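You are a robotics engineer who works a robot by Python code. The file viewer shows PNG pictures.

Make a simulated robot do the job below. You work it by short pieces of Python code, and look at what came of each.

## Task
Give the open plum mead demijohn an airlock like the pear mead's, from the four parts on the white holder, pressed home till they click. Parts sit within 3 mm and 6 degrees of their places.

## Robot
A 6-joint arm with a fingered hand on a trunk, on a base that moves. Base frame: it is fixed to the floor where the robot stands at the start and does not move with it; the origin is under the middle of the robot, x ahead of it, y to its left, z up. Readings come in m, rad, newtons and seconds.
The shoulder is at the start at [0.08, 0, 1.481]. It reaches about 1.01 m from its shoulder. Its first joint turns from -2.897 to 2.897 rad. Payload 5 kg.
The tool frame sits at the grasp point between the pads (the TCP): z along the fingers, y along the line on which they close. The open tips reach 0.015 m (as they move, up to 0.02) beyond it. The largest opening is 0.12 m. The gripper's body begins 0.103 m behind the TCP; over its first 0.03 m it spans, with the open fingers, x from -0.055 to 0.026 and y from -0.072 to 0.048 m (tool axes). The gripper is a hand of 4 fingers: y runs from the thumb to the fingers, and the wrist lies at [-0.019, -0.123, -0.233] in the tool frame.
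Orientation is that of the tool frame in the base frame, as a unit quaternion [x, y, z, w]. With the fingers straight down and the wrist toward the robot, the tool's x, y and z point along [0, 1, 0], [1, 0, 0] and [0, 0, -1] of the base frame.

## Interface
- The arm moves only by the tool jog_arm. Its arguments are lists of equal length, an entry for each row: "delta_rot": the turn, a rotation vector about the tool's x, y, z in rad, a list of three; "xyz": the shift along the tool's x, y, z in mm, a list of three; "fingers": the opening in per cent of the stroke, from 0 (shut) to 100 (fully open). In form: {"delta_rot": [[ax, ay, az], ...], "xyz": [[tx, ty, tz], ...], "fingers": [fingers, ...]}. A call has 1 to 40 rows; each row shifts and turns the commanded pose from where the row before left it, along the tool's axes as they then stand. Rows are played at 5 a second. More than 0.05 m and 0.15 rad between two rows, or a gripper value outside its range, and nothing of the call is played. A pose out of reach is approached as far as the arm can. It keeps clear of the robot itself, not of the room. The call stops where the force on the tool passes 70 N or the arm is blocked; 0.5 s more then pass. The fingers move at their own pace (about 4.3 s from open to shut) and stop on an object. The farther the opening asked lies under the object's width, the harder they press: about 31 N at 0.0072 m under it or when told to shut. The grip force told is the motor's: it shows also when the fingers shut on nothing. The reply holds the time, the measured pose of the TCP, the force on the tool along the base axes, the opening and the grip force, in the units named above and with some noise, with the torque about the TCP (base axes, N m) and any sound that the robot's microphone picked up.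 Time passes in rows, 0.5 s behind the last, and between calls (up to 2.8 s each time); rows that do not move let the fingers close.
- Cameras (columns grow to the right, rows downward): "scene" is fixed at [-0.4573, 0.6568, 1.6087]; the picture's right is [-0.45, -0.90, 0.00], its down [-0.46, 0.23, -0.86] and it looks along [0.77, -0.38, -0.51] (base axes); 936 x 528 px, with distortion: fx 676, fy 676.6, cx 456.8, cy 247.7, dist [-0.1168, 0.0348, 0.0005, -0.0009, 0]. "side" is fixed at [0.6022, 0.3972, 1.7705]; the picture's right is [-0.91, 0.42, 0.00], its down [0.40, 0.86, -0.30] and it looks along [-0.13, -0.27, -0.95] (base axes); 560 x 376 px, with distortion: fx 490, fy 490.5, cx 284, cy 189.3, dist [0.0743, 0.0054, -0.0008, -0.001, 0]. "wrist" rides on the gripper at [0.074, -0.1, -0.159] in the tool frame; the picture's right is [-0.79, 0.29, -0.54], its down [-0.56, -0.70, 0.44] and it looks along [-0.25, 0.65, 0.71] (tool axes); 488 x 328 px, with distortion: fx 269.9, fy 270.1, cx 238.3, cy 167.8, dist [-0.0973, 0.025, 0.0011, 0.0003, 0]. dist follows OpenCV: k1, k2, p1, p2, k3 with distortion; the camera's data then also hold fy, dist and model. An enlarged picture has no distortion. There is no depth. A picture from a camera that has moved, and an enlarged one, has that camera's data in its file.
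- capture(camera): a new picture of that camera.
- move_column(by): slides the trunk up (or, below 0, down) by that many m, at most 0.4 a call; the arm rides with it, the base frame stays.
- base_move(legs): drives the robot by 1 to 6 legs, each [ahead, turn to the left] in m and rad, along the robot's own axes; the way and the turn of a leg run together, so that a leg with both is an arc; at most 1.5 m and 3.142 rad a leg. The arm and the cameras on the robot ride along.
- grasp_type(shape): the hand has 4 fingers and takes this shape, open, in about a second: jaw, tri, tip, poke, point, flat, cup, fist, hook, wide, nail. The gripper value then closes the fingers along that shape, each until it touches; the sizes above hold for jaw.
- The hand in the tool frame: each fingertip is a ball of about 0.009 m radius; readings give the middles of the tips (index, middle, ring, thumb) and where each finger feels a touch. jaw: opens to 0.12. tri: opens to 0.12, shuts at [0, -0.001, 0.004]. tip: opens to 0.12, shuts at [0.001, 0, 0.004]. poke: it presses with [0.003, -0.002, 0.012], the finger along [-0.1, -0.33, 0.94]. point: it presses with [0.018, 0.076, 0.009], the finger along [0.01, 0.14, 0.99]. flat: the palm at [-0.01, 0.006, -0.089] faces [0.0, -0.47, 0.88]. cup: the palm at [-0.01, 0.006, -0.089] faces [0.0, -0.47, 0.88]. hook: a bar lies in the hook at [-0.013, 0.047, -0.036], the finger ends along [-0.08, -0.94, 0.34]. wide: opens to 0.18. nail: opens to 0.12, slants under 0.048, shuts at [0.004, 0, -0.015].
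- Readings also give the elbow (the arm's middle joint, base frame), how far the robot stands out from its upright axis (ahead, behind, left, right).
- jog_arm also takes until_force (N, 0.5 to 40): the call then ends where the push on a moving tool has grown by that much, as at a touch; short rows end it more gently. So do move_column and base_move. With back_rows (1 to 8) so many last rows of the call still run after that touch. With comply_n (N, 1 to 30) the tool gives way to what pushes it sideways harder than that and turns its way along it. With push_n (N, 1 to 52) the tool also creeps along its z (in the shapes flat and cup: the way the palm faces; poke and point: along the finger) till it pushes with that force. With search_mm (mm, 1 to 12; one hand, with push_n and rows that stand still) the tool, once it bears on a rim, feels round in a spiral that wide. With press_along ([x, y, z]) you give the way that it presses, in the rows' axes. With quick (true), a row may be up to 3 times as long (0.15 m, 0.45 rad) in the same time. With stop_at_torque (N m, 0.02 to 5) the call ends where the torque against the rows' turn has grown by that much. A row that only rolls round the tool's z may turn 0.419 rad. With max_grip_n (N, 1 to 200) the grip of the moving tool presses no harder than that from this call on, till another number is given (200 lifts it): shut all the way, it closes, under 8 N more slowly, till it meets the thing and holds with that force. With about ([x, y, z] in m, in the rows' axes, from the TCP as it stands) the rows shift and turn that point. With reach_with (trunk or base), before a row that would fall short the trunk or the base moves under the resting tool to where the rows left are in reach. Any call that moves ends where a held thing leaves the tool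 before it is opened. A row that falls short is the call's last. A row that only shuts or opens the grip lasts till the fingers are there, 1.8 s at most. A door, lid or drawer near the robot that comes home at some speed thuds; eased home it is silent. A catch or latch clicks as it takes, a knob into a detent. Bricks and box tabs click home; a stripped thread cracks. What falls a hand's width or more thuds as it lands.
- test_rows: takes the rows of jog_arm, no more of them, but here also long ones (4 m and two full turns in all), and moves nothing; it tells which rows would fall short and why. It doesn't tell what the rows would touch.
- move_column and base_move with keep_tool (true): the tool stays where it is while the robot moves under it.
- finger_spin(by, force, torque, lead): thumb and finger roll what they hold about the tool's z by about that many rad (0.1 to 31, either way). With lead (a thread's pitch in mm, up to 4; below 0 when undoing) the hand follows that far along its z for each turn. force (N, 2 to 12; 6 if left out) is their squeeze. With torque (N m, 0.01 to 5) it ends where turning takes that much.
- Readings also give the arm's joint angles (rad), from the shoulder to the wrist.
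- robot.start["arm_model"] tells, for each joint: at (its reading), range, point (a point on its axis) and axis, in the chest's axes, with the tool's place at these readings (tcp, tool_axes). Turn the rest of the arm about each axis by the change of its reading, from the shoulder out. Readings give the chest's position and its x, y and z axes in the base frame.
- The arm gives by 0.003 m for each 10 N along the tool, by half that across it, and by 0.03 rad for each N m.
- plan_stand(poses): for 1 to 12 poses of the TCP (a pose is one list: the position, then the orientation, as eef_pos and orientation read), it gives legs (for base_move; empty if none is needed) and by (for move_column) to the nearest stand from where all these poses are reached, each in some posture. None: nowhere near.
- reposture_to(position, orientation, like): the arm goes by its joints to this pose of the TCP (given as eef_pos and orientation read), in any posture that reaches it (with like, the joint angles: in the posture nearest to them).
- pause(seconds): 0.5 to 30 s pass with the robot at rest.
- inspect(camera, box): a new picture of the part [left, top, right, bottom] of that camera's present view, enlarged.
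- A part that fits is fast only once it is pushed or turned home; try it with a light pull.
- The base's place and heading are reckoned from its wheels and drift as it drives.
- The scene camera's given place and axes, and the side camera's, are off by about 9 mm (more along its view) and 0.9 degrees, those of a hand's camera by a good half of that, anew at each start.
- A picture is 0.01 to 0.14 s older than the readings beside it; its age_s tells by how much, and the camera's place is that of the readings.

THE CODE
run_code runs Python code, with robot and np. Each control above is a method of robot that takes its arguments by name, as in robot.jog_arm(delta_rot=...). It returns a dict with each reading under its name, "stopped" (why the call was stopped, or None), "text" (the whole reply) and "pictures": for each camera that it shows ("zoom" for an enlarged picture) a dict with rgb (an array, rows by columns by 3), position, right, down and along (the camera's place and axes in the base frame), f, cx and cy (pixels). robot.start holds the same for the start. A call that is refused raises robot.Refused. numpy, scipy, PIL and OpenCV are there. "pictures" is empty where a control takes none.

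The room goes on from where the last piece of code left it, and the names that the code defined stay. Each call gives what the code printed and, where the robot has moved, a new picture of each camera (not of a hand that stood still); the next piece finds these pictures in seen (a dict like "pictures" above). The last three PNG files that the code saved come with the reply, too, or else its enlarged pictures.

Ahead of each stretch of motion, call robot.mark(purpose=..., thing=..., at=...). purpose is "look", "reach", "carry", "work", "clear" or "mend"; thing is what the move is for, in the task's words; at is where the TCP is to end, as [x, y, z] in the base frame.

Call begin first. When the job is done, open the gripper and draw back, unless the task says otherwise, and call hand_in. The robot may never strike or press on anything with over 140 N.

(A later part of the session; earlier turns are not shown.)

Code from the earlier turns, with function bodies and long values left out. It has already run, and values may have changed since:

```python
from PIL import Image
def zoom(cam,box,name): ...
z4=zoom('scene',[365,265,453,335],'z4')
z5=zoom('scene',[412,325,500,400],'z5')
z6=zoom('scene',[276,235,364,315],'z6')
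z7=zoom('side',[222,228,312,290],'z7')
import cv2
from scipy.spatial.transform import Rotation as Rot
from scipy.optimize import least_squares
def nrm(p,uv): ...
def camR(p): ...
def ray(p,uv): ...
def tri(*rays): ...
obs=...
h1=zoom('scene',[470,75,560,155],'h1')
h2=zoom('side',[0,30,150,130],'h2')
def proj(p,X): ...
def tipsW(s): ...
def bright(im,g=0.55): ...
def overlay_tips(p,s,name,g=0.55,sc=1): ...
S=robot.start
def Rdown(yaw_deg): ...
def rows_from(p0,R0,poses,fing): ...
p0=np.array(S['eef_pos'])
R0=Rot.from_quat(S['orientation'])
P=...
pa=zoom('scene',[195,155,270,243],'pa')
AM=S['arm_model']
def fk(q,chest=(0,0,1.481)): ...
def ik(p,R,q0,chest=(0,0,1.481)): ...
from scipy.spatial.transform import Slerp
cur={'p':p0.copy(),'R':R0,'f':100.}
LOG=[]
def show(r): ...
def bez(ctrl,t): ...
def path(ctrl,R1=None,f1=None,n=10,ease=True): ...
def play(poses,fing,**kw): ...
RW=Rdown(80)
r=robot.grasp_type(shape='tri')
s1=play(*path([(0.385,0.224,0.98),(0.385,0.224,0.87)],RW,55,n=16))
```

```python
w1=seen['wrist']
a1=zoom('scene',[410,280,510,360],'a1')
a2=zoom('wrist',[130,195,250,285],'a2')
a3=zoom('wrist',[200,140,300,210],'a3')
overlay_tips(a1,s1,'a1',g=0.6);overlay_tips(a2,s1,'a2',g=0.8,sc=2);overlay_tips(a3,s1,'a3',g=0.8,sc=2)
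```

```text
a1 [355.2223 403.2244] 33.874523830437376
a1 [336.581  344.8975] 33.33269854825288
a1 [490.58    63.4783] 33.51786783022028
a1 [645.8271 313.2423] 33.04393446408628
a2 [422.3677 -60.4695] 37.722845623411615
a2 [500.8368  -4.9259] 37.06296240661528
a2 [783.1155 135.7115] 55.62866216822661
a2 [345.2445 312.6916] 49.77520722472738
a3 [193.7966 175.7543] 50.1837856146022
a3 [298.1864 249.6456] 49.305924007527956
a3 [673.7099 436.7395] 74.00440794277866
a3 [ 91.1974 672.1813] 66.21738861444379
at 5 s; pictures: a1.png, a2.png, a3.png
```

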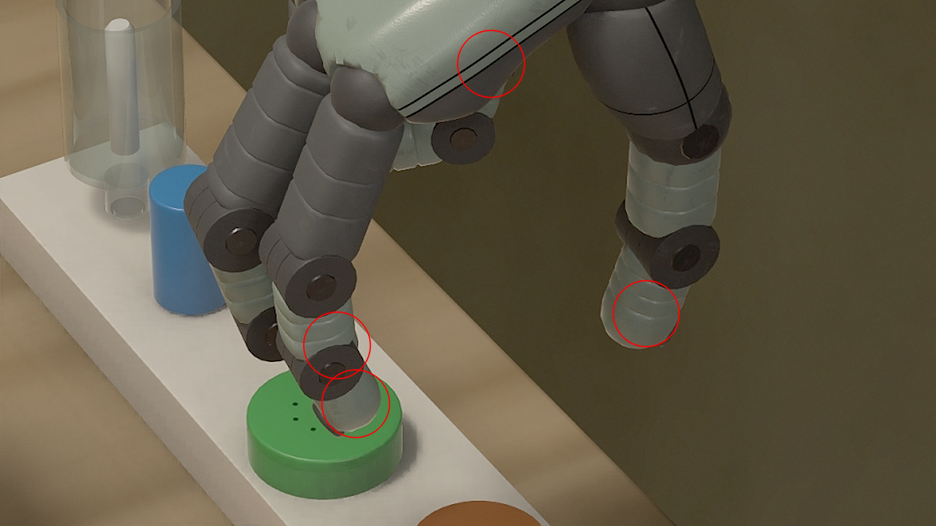

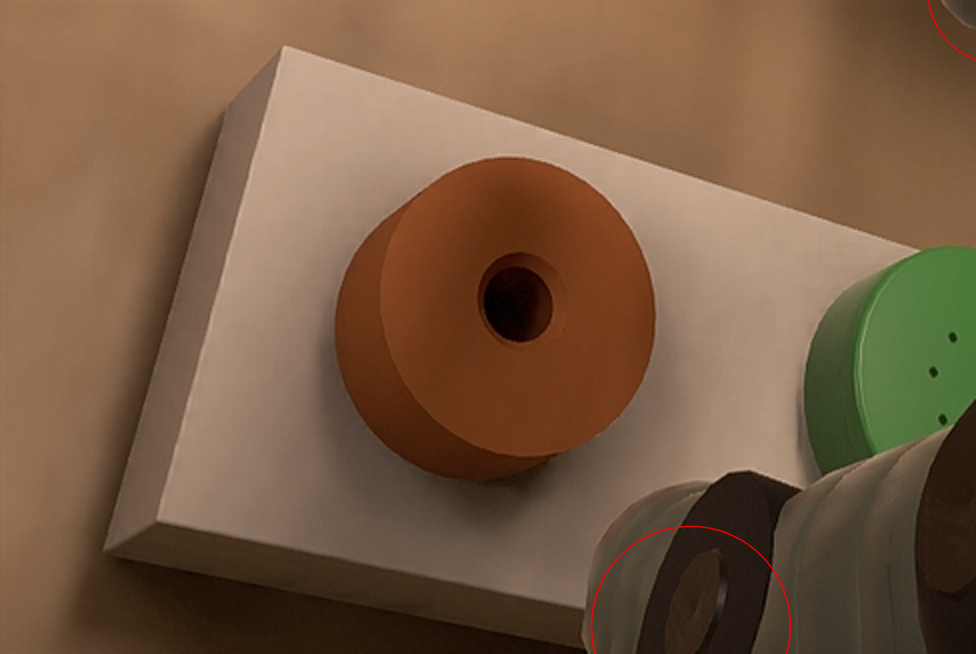

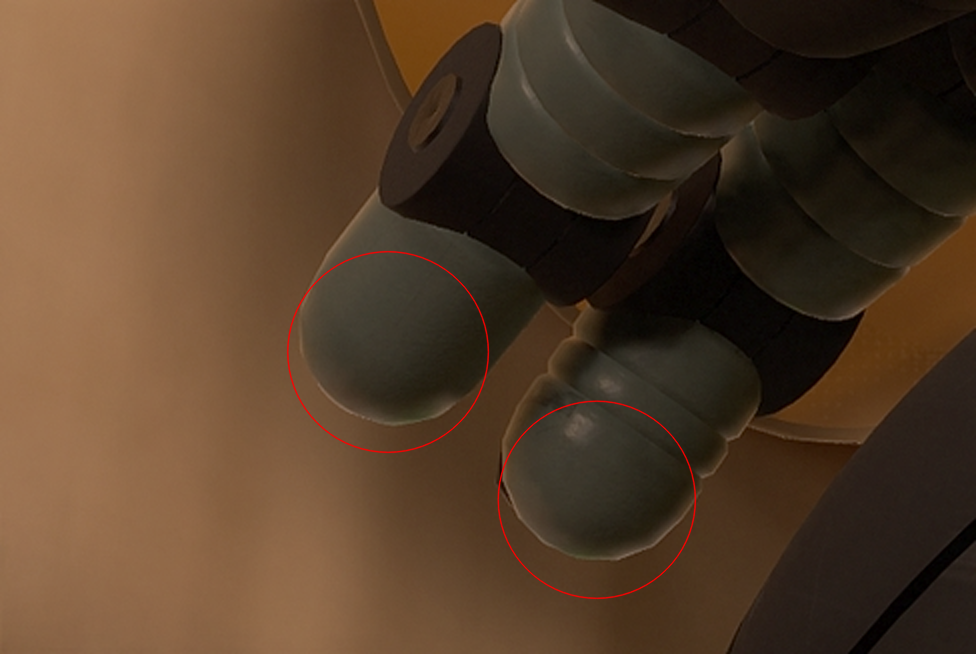

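```python
def up(p,name,sc=2,g=0.8):
    Image.fromarray(cv2.resize(bright(p['rgb'],g),None,fx=sc,fy=sc,interpolation=cv2.INTER_CUBIC)).save(name+'.png')
a4=zoom('wrist',[375,0,465,62],'a4');up(a4,'a4')
a5=zoom('wrist',[320,245,420,315],'a5');up(a5,'a5')
a6=zoom('side',[290,150,410,245],'a6');overlay_tips(a6,s1,'a6',g=0.7,sc=2)
```

```text
a6 [326.685  305.7403] 18.804762926626424
a6 [278.8728 314.8677] 18.861258310142425
a6 [222.3306 188.3892] 20.004664494772072
a6 [250.9806 146.1441] 18.373128506368147
at 5 s; pictures: a4.png, a5.png, a6.png
```

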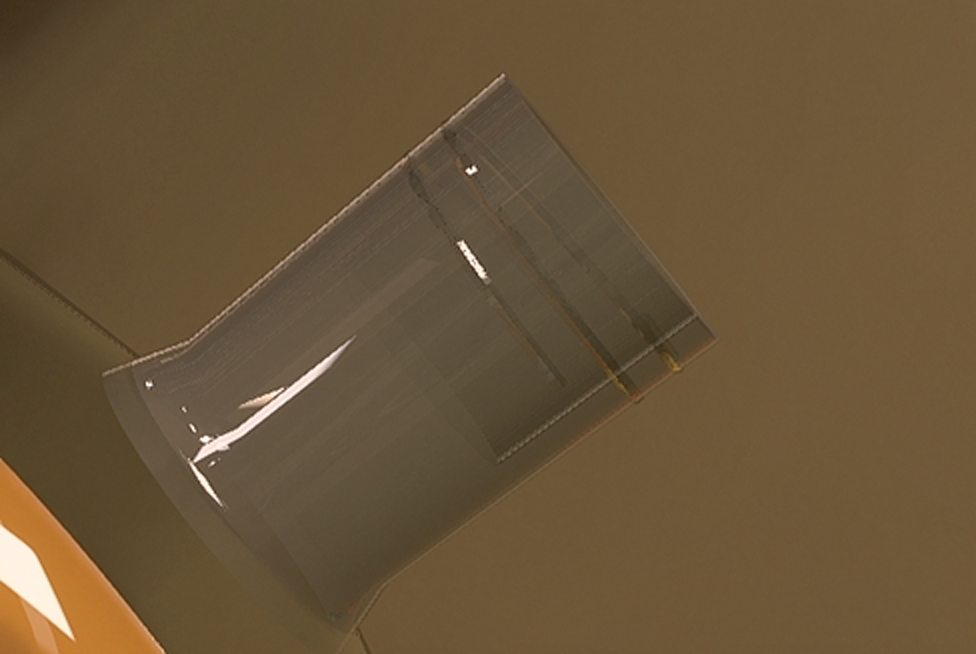

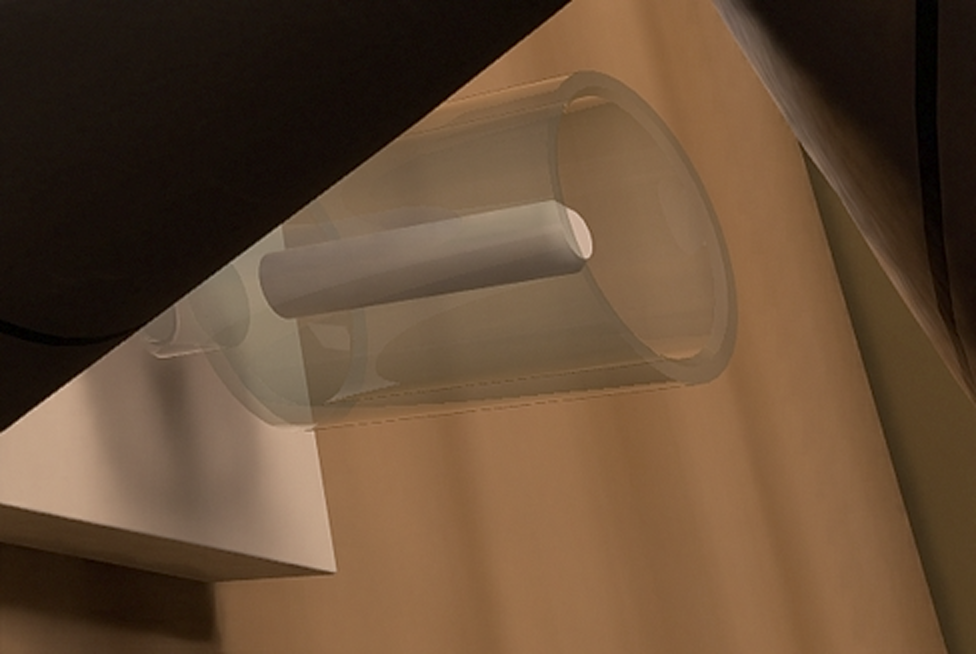

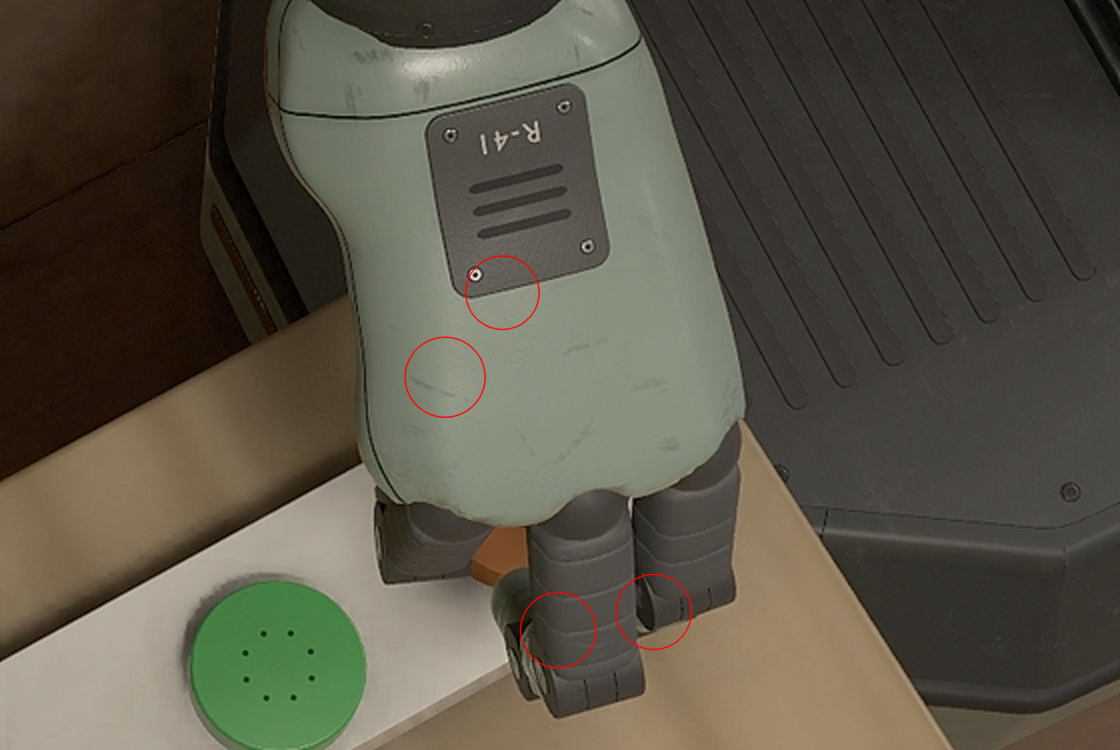

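```python
a7=zoom('scene',[430,215,510,295],'a7')
Image.fromarray(cv2.resize(bright(a7['rgb'][130:400,330:630],0.7),None,fx=3,fy=3,interpolation=cv2.INTER_CUBIC)).save('a7.png')
print(a2['position'],a2['right'],a2['along'],w1['position'],w1['right'],a4['position'],a5['position'])
```

```text
[0.2953 0.1383 1.0282] [0.8278 0.1502 0.5405] [ 0.358   0.6002 -0.7152] [0.2953 0.1383 1.0282] [0.8278 0.1502 0.5405] [0.2953 0.1383 1.0282] [0.2953 0.1383 1.0282]
at 5 s; pictures: a7.png
```

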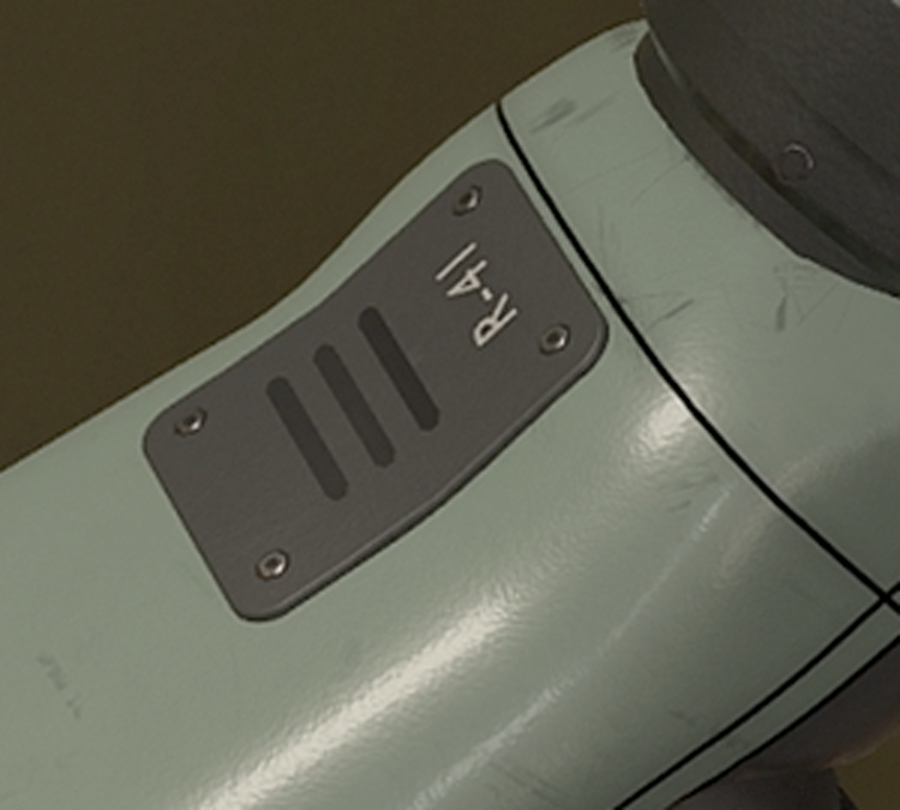

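```python
# tool pose from the wrist camera's data (finer than the rounded quaternion)
Rtc=Rot.from_quat(S['orientation']).inv()*Rot.from_matrix(camR(S['pictures']['wrist']))
Rtc2=Rot.from_quat(s1['orientation']).inv()*Rot.from_matrix(camR(w1))
print(np.degrees((Rtc*Rtc2.inv()).as_rotvec()))
Rtc=Rot.concatenate([Rtc,Rtc2]).mean()
def st(s,w): return dict(p=np.array(s['eef_pos']),R=Rot.from_matrix(camR(w))*Rtc.inv(),tips=np.array(s['fingertips']))
T0=st(S,S['pictures']['wrist']);T1=st(s1,w1)
OB=[] # (cam,pic,uv,kind,name,state,sigma px)
def W(cam,p,uv,name,sg=1.0): OB.append((cam,p,np.array(uv,float),'w',name,None,sg))
def TL(cam,p,uv,name,T,sg=1.0): OB.append((cam,p,np.array(uv,float),'t',name,T,sg))
def TIP(cam,p,uv,i,T,sg=3.0): OB.append((cam,p,np.array(uv,float),'tip',i,T,sg))
for k,o in obs.items():
    W('scene',o[0][0],o[0][1],k,1.2);W('side',o[1][0],o[1][1],k,1.2)
h=lambda u,v:(u/2-.25,v/2-.25)
W('wrist',a2,h(521,300),'bung',1.5);W('wrist',a2,h(158,521),'c1',1.5);W('wrist',a2,h(284,45),'c2',1.5)
W('wrist',a2,h(104,551),'b1',1.5);W('wrist',a2,h(226,107),'b2',2);W('scene',z5,(680,417),'b1',1.5);W('scene',z5,(473,504),'b2',1.5)
W('wrist',a5,h(335,572),'c4',1.5);W('side',z7,(62,195),'c4');W('wrist',a5,h(579,233),'tube',1.5);W('wrist',a5,h(644,227),'body',3)
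W('wrist',a4,h(610,204),'neck',3)
for n_,u,v in zip('ABCD',[(450,134),(564,106),(475,274),(588,246)],[(467,200),(555,339),(190,421),(272,564)]):
    TL('side',a6,h(*u),n_,T1);TL('scene',a7,(v[0]/3+329.7,v[1]/3+129.7),n_,T1,1.5)
TL('side',h2,h(352,57),'D',T0)
for i,u in enumerate([(294,302),(350,294),(404,271),(523,432)]): TIP('scene',h1,u,i,T0)
TIP('scene',a1,(347,399),0,T1);TIP('scene',a1,(636,315),3,T1)
TIP('wrist',a3,h(392,333),0,T1,4);TIP('wrist',a3,h(598,468),1,T1,4)
TIP('side',h2,h(992,360),3,T0,3);TIP('side',h2,h(350,642),0,T0,3)
CI={'scene':0,'side':1,'wrist':2}
def corr(p,cam,E=None):
    E=CE if E is None else E
    e=E[CI[cam]];R=camR(p);R2=R@Rot.from_rotvec(e[3:]).as_matrix()
    q=dict(p);q['position']=np.array(p['position'])+R@e[:3];q['right'],q['down'],q['along']=R2.T
    return q
LM={};CE=np.zeros((3,6))
def extra(L):
    r=[]
    for a in ('c2','c3','c4'): r.append((L[a][2]-L['c1'][2])/0.0002)
    r+=list((L['b1']-L['c1'])[:2]/0.0002)+list((L['b2']-L['c2'])[:2]/0.0002)+list((L['tube']-L['body'])[:2]/0.0003)
    return r
def BA(verbose=True):
    global CE
    names=sorted({o[4] for o in OB if o[3]!='tip'})
    for n in names:
        if n not in LM:
            rs=[]
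            for o in OB:
                if o[4]==n:
                    a,d=ray(corr(o[1],o[0]),o[2])
                    if o[3]=='t': a=o[5]['R'].inv().apply(a-o[5]['p']);d=o[5]['R'].inv().apply(d)
                    rs.append((a,d))
            LM[n]=tri(*rs)[0]
    def f(x):
        E=x[:18].reshape(3,6);L=dict(zip(names,x[18:].reshape(-1,3)));r=[]
        for cam,p,uv,kind,n,T,sg in OB:
            X=L[n] if kind=='w' else T['p']+T['R'].apply(L[n] if kind=='t' else T['tips'][n])
            r+=list((proj(corr(p,cam,E),X)[0]-uv)/sg)
        pr=np.array([.005,.005,.008,.01,.01,.01])
        return np.r_[r,E[0]/pr,E[1]/pr,E[2]/pr/.6,extra(L)]
    x0=np.r_[CE.ravel(),np.array([LM[n] for n in names]).ravel()]
    s=least_squares(f,x0,x_scale=0.001,loss='soft_l1',f_scale=2)
    CE=s.x[:18].reshape(3,6);sd=np.sqrt(np.diag(np.linalg.inv(s.jac.T@s.jac)))[18:].reshape(-1,3)
    for n,v,d in zip(names,s.x[18:].reshape(-1,3),sd):
        LM[n]=v
        if verbose: print(n,v,(d*1000).round(1))
    print('cam mm',(CE[:,:3]*1000).round(1).tolist(),'deg',np.degrees(CE[:,3:]).round(2).tolist(),'cost',s.cost)
    for o,r in zip(OB,s.fun[:2*len(OB)].reshape(-1,2)):
        if np.abs(r).max()>2: print('res',o[0],o[4],r*o[6])
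BA()
```

```text
[-0.0034 -0.2113  0.1422]
A [-0.0286 -0.0254 -0.1559] [0.6 0.5 0.8]
B [-0.0044 -0.0254 -0.1559] [0.6 0.6 0.8]
C [-0.0286 -0.0005 -0.1379] [0.6 0.5 0.8]
D [-0.0043 -0.0004 -0.1379] [0.6 0.5 0.8]
b1 [0.3457 0.1935 0.7604] [0.6 0.6 1. ]
b2 [0.3406 0.2566 0.7603] [0.7 0.6 1. ]
bell [0.5378 0.2451 0.824 ] [0.7 0.6 0.8]
body [0.5875 0.2456 0.8618] [0.7 0.5 0.8]
bung [0.3778 0.2281 0.8   ] [0.6 0.5 0.8]
c1 [0.3458 0.1935 0.7838] [0.6 0.5 0.8]
c2 [0.3407 0.2567 0.7838] [0.6 0.6 0.8]
c3 [0.619  0.2801 0.7838] [0.8 0.6 0.8]
c4 [0.6247 0.2166 0.7837] [0.8 0.7 0.8]
cap [0.4527 0.2405 0.7983] [0.7 0.6 0.9]
neck [0.4864 0.4386 1.0193] [0.9 0.7 1. ]
tube [0.5874 0.2456 0.8532] [0.7 0.5 0.7]
cam mm [[1.0, -1.2, -4.9], [3.1, 3.0, 4.6], [-1.6, 1.2, -0.0]] deg [[-0.06, 0.06, -0.05], [-0.3, 0.3, -0.4], [-0.25, 0.4, 0.2]] cost 9.949952166294779
at 5 s; pictures: none, as the robot has not moved
```

```python
YT=RW.apply([0,1,0]);XT=RW.apply([1,0,0])
g=LM['bung']-0.0013*YT;g[2]=0.7995
cur['R']=RW
robot.mark(purpose='reach',thing='orange bung on the white holder',at=g.tolist())
s2=play(*path([g+[0,0,0.035],g],RW,44,n=7))
b1=zoom('scene',[415,320,505,400],'b1')
b2=zoom('wrist',[180,160,310,270],'b2');up(b2,'b2')
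b3=zoom('side',[290,150,410,245],'b3');up(b3,'b3')
T2=st(s2,b2)
```

```text
time_s: 6.4
eef_pos: [0.3779, 0.2259, 0.8002]
orientation: [0.086, 0.996, 0.0, 0.0]
ft_force: [0.3, 0.6, 0.7]
ft_torque: [0.0, 0.03, 0.01]
width: 0.0531
finger_force: 0.1
shape: tri
fingertips: [[0.0103, 0.0349, 0.0055], [-0.0119, 0.0346, 0.0044], [-0.0326, -0.0082, -0.0649], [-0.0001, -0.0374, 0.0035]]
joint angles: [-0.332, -0.161, 0.0, 1.726, 0.585, -1.272, -1.157]
joints allow a turn about the tool's z of: [0.524, -1.571]
chest position: [-0.0009, -0.0008, 1.4809]
aim [0.3776 0.2268 0.7995] err mm [ 0.282  -0.9148  0.7   ] rot err deg [0.   0.   0.13]
at 6 s; pictures: scene, wrist, side, b1.png, b2.png, b3.png
```

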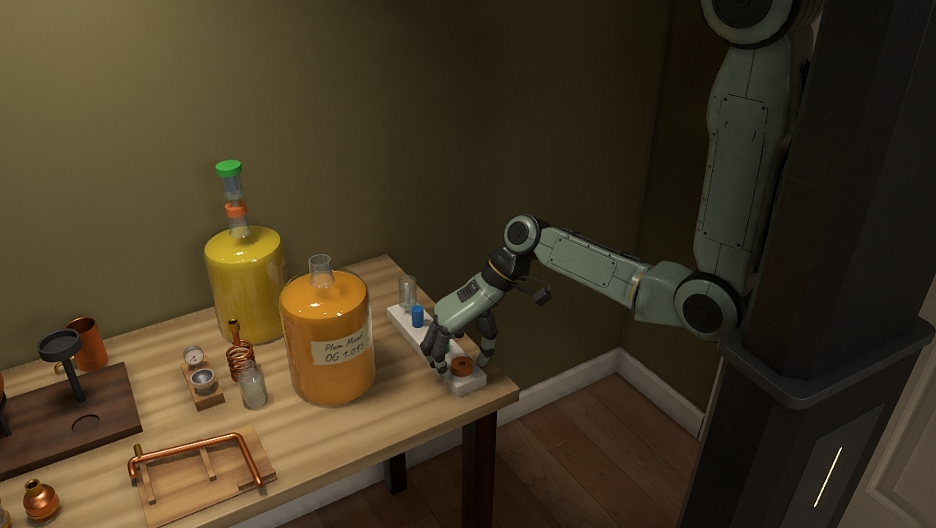

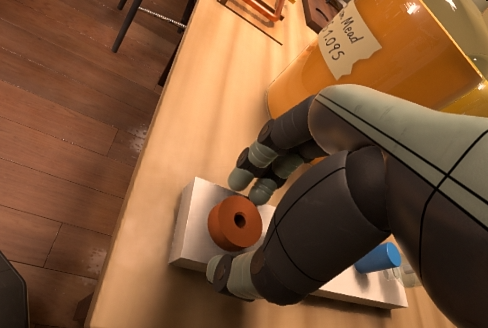

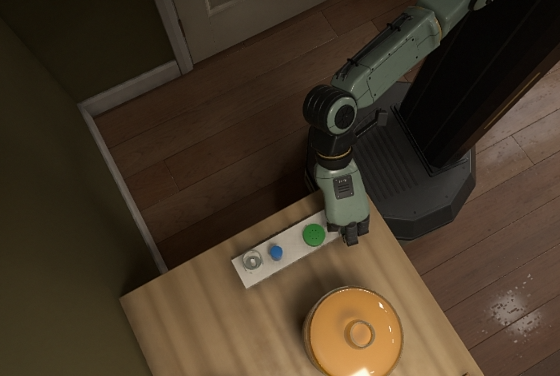

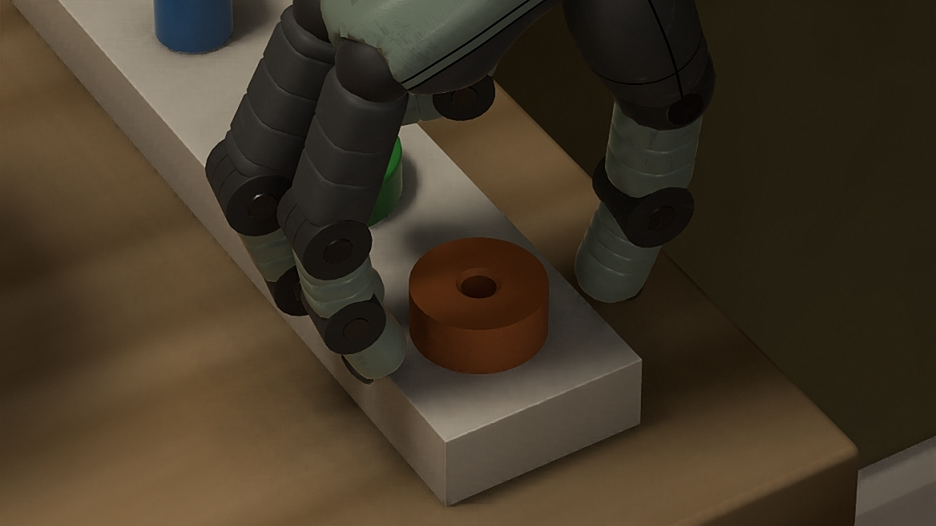

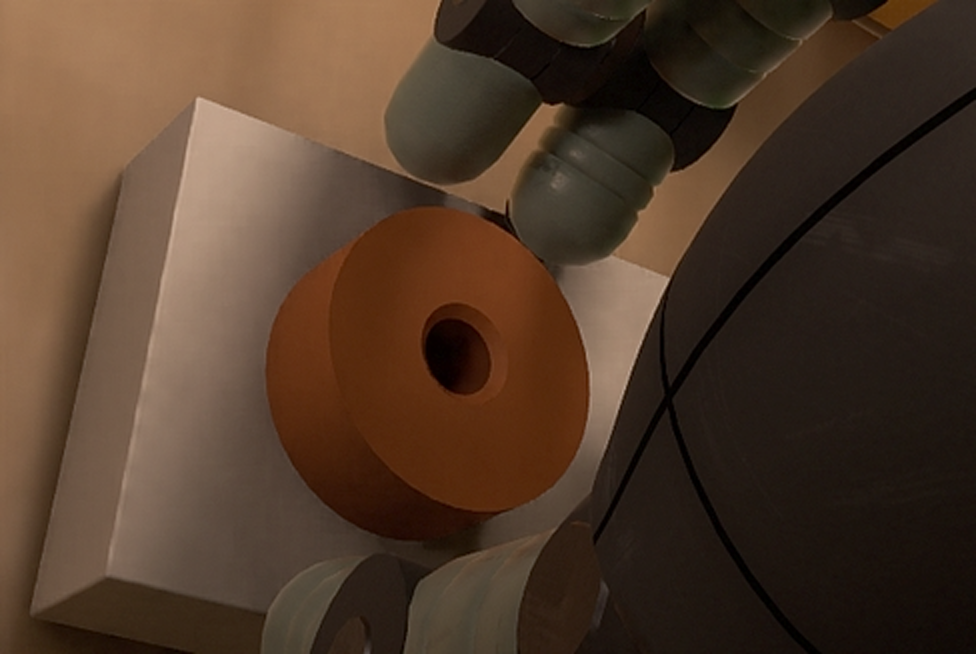

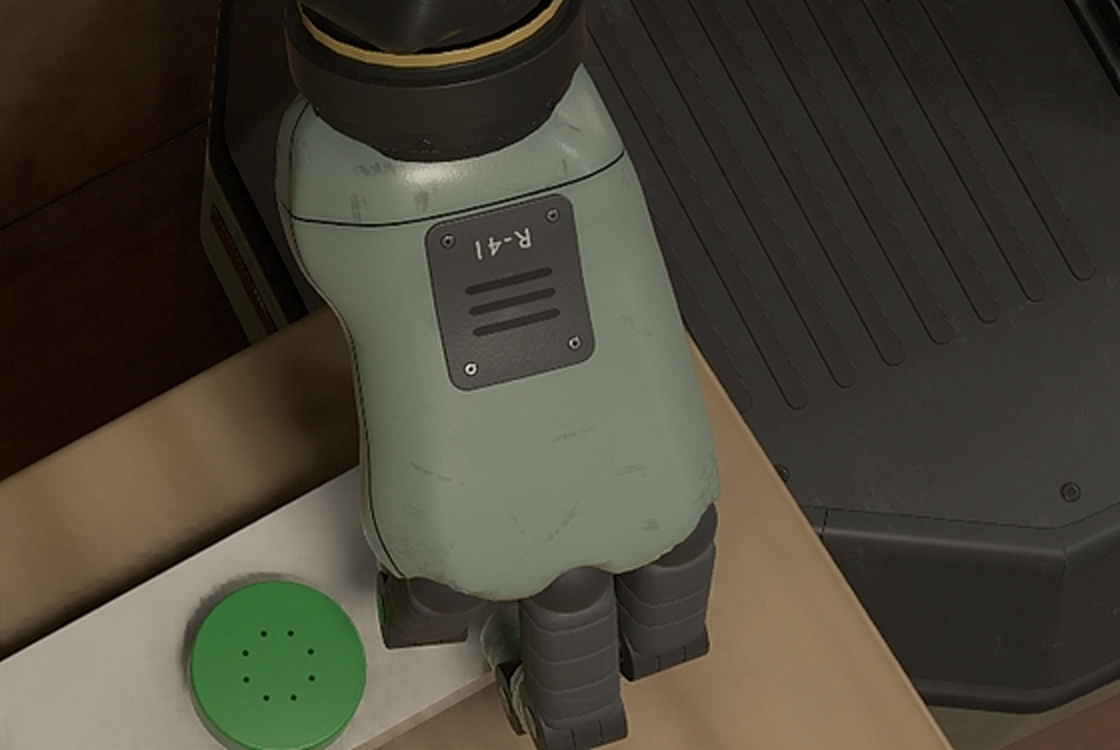

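```python
W('wrist',b2,h(464,353),'bung',1.5);W('wrist',b2,h(108,576),'c1',1.5);W('wrist',b2,h(197,96),'c2',1.5);W('wrist',b2,h(30,614),'b1',1.5)
for n_,u in zip('ABCD',[(448,241),(553,215),(471,369),(574,343)]): TL('side',b3,h(*u),n_,T2)
BA()
print('bung in tool',T2['R'].inv().apply(LM['bung']-T2['p']))
def circ(c,r,n=90,R=None):
    a=np.linspace(0,2*np.pi,n);P=np.c_[r*np.cos(a),r*np.sin(a),0*a]
    if R is not None: P=R.apply(P)
    return np.array(c)+P
def draw(p,cam,curves,name,sc=2,g=0.75,crop=None):
    q=corr(p,cam);im=cv2.resize(bright(p['rgb'],g),None,fx=sc,fy=sc,interpolation=cv2.INTER_CUBIC)
    for C in curves:
        for uv in (proj(q,C)+.5)*sc-.5: cv2.circle(im,(int(uv[0]*16),int(uv[1]*16)),14,(0,255,255),-1,cv2.LINE_AA,4)
    if crop: im=im[crop[1]*sc:crop[3]*sc,crop[0]*sc:crop[2]*sc]
    Image.fromarray(im).save(name+'.png')
Z=np.array([0,0,1.])
draw(z5,'scene',[circ(LM['bung'],.0195,40),circ(LM['bung']-.0162*Z,.0195,40),circ(LM['cap'],.0222,40),circ(LM['cap']-.0145*Z,.0225,40)],'d1',crop=[230,50,620,390])
draw(z4,'scene',[circ(LM['body'],.0192,40),circ(LM['body'],.0162,40),circ(LM['body']-.062*Z,.0192,40),circ(LM['body']-.078*Z,.007,20),circ(LM['bell'],.012,30),circ(LM['bell']-.04*Z,.012,30)],'d2',crop=[330,50,640,490])
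draw(z6,'scene',[circ(LM['neck'],.0187,40),circ(LM['neck'],.015,40)],'d3',crop=[330,80,640,380])
```

```text
A [-0.0286 -0.0253 -0.1562] [0.5 0.5 0.8]
B [-0.0045 -0.0253 -0.1562] [0.5 0.5 0.8]
C [-0.0287 -0.0005 -0.1382] [0.6 0.5 0.8]
D [-0.0045 -0.0004 -0.1381] [0.5 0.5 0.8]
b1 [0.346  0.1938 0.7615] [0.6 0.5 0.9]
b2 [0.341  0.2567 0.7611] [0.6 0.5 0.9]
bell [0.5379 0.245  0.8247] [0.7 0.5 0.8]
body [0.5876 0.2455 0.8624] [0.7 0.5 0.7]
bung [0.3781 0.2281 0.8008] [0.6 0.5 0.8]
c1 [0.3461 0.1938 0.7847] [0.6 0.5 0.7]
c2 [0.341  0.2568 0.7847] [0.6 0.5 0.7]
c3 [0.619  0.2801 0.7847] [0.8 0.6 0.7]
c4 [0.6248 0.2166 0.7846] [0.8 0.6 0.7]
cap [0.4529 0.2405 0.7991] [0.7 0.5 0.8]
neck [0.4864 0.4384 1.0198] [0.9 0.7 0.8]
tube [0.5875 0.2455 0.8538] [0.7 0.5 0.7]
cam mm [[1.2, -0.9, -2.9], [3.1, 2.3, 4.6], [-4.3, 1.9, 1.2]] deg [[-0.03, 0.06, -0.01], [-0.33, 0.29, -0.4], [-0.14, 0.96, 0.15]] cost 15.367756491933504
bung in tool [ 0.0002  0.0022 -0.0006]
at 6 s; pictures: d1.png, d2.png, d3.png
```

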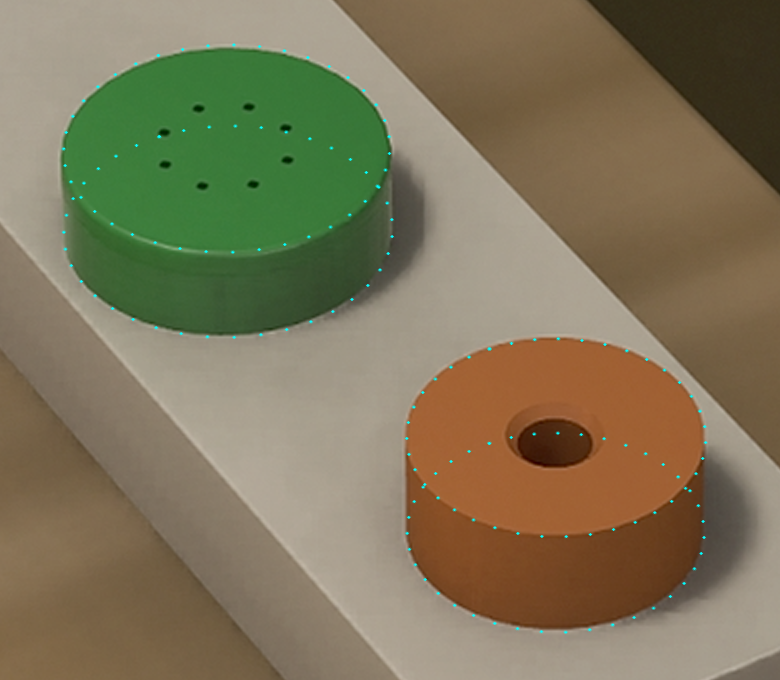

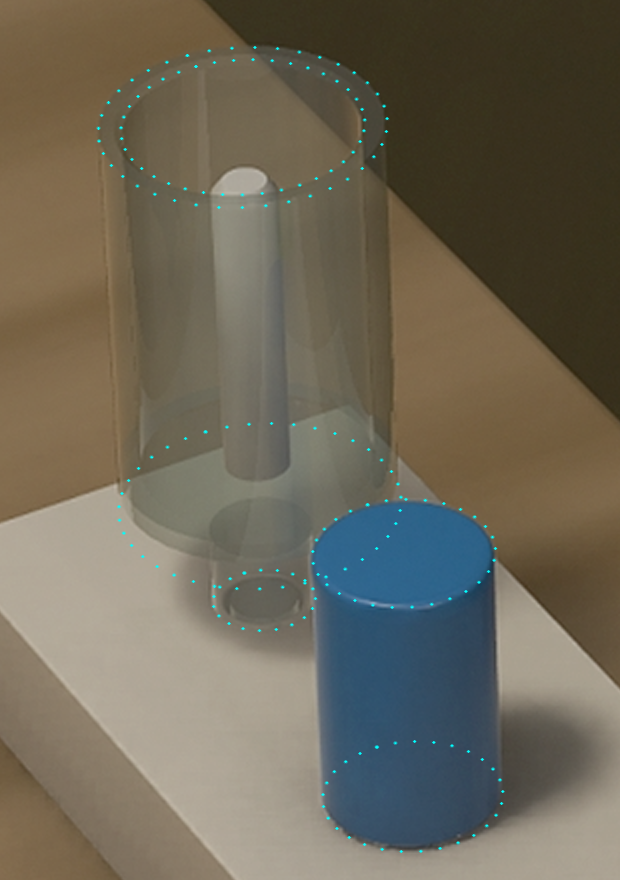

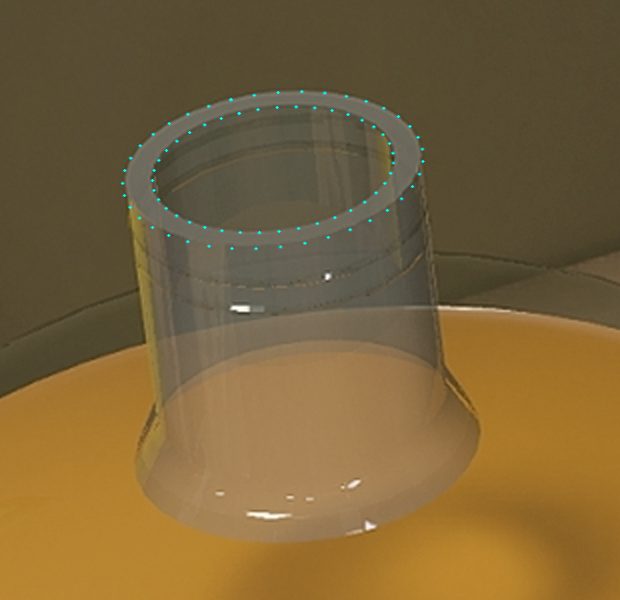

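```python
cur['R']=RW
g=cur['p']+0.0018*YT+0.0005*XT
robot.mark(purpose='reach',thing='orange bung on the white holder',at=g.tolist())
s3=play([(g,RW)]*4,[38,20,20,20],max_grip_n=25)
c1_=zoom('scene',[415,320,505,400],'b1')
c2_=zoom('wrist',[180,160,310,270],'b2');up(c2_,'b2')
```

```text
time_s: 8.2
eef_pos: [0.3784, 0.2287, 0.8002]
orientation: [0.086, 0.996, 0.0, 0.0]
ft_force: [-0.1, 0.8, -0.2]
mean force: [0.05, -0.33, -0.3]
ft_torque: [0.01, -0.02, -0.02]
width: 0.0297
finger_force: 24.7
shape: tri
fingertips: [[0.0103, 0.0237, 0.0046], [-0.0112, 0.0239, 0.0042], [-0.0325, -0.0071, -0.0753], [-0.0001, -0.0246, 0.0024]]
touch: [[0.0082, 0.0184, 0.0051], [-0.0075, 0.0188, 0.004], -, [-0.0002, -0.0173, 0.0033]]
joint angles: [-0.339, -0.159, 0.0, 1.724, 0.583, -1.267, -1.152]
joints allow a turn about the tool's z of: [0.524, -1.571]
chest position: [-0.0009, -0.0008, 1.4809]
aim [0.3777 0.2278 0.8002] err mm [0.6798 0.9405 0.    ] rot err deg [0.   0.   0.13]
at 8 s; pictures: scene, wrist, side, b1.png, b2.png
```

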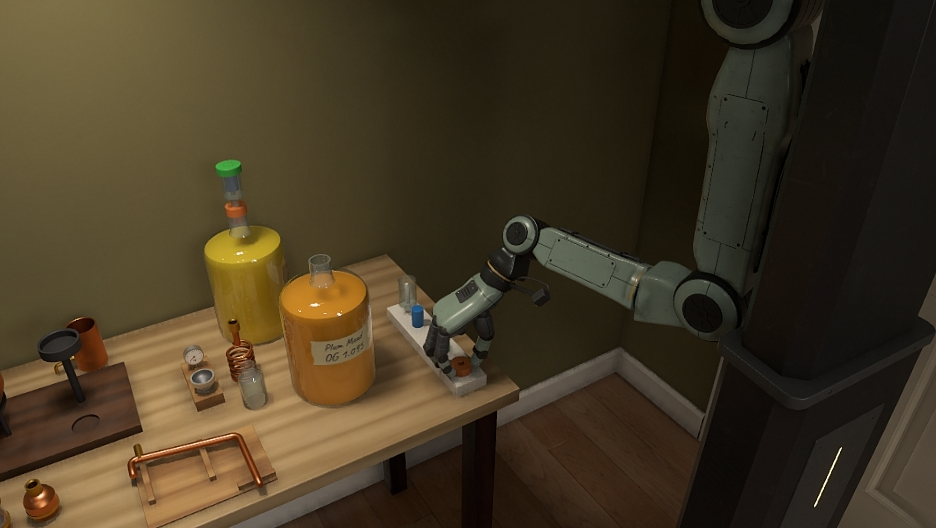

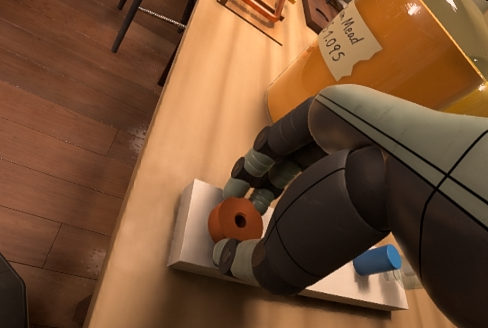

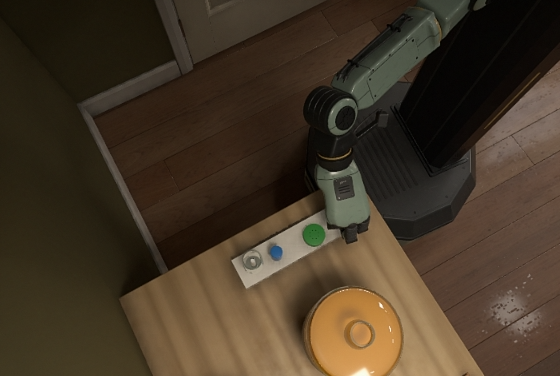

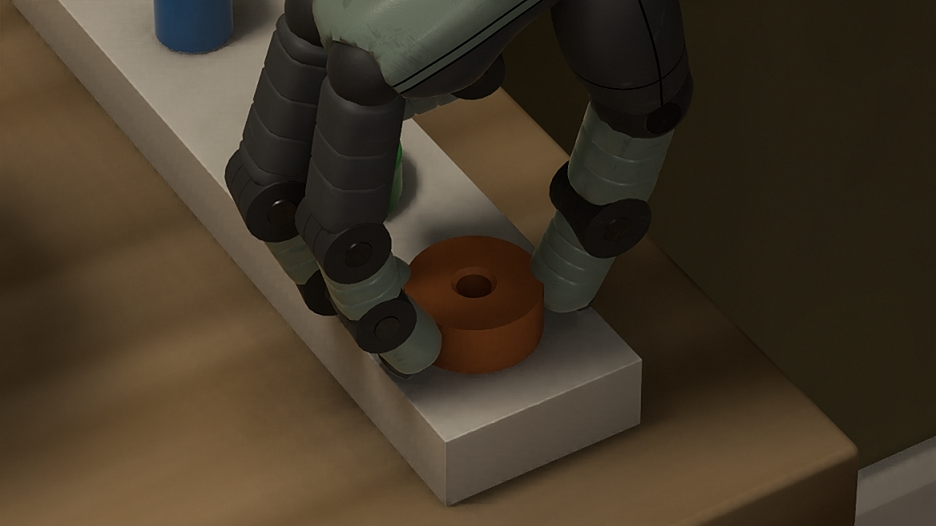

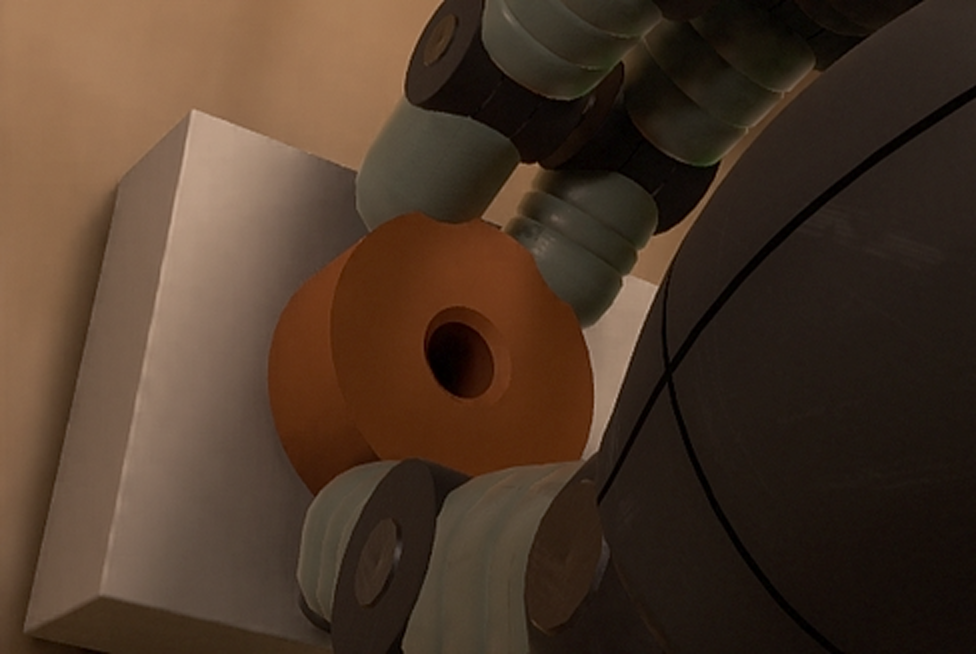

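```python
cur['R']=RW
N=LM['neck'].copy()
def lift_and_carry(steps,ctrl,n):
    p=cur['p'].copy();poses=[]
    for d in np.cumsum(steps): poses.append((p+Z*d,RW))
    cur['p']=poses[-1][0];more,_=path(ctrl,RW,None,n=n);cur['p']=p
    return poses+more
end=np.array([N[0],N[1]-0.001,1.072])
poses=lift_and_carry([.004,.007,.009,.011],[(0.378,0.229,1.08),(0.41,0.29,1.13),(end[0],end[1],1.125),end],18)
for p,_ in poses: print(p.round(3),round(np.linalg.norm((p-N)[:2]),3),end=' | ')
robot.mark(purpose='carry',thing='orange bung to the plum mead demijohn neck',at=end.tolist())
s4=play(poses,20)
e1=zoom('scene',[275,195,365,285],'e1')
e2=zoom('wrist',[160,170,290,280],'e2');up(e2,'e2')
T4=st(s4,e2)
uv=proj(corr(S['pictures']['side'],'side'),T4['p']+T4['R'].apply(LM['C']))[0];print(uv)
e3=zoom('side',[int(uv[0]-50),int(uv[1]-55),int(uv[0]+70),min(376,int(uv[1]+40))],'e3');up(e3,'e3')
```

```text
[0.378 0.229 0.804] 0.236 | [0.378 0.229 0.811] 0.236 | [0.378 0.229 0.82 ] 0.236 | [0.378 0.229 0.831] 0.236 | [0.378 0.229 0.843] 0.236 | [0.379 0.229 0.859] 0.235 | [0.379 0.23  0.879] 0.235 | [0.38  0.231 0.903] 0.233 | [0.381 0.234 0.93 ] 0.23 | [0.383 0.238 0.959] 0.226 | [0.386 0.245 0.989] 0.218 | [0.392 0.255 1.02 ] 0.207 | [0.399 0.269 1.048] 0.191 | [0.409 0.288 1.073] 0.169 | [0.421 0.312 1.091] 0.142 | [0.435 0.338 1.103] 0.113 | [0.448 0.364 1.108] 0.084 | [0.461 0.388 1.107] 0.057 | [0.471 0.408 1.103] 0.034 | [0.48  0.425 1.094] 0.015 | [0.485 0.435 1.083] 0.004 | [0.486 0.437 1.072] 0.001 | time_s: 13.0
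eef_pos: [0.4872, 0.4381, 1.0727]
orientation: [0.086, 0.996, -0.001, 0.0]
ft_force: [-0.4, 0.2, 0.9]
ft_torque: [-0.02, 0.03, -0.01]
width: 0.0292
finger_force: 24.0
shape: tri
fingertips: [[0.0122, 0.0228, 0.0045], [-0.0112, 0.0239, 0.0042], [-0.0325, -0.0053, -0.0771], [-0.0006, -0.0249, 0.0036]]
touch: [[0.0089, 0.017, 0.0032], [-0.0081, 0.0181, 0.0034], -, [-0.0012, -0.0183, 0.0024]]
joint angles: [-0.658, 0.463, 0.0, 1.745, 0.421, -1.689, -0.576]
joints allow a turn about the tool's z of: [1.92, -0.873]
chest position: [-0.0009, -0.0006, 1.481]
aim [0.4864 0.4374 1.072 ] err mm [0.8498 0.7487 0.7   ] rot err deg [-0.1142  0.01    0.13  ]
[364.5063 338.1815]
at 13 s; pictures: scene, wrist, side, e1.png, e2.png, e3.png
```

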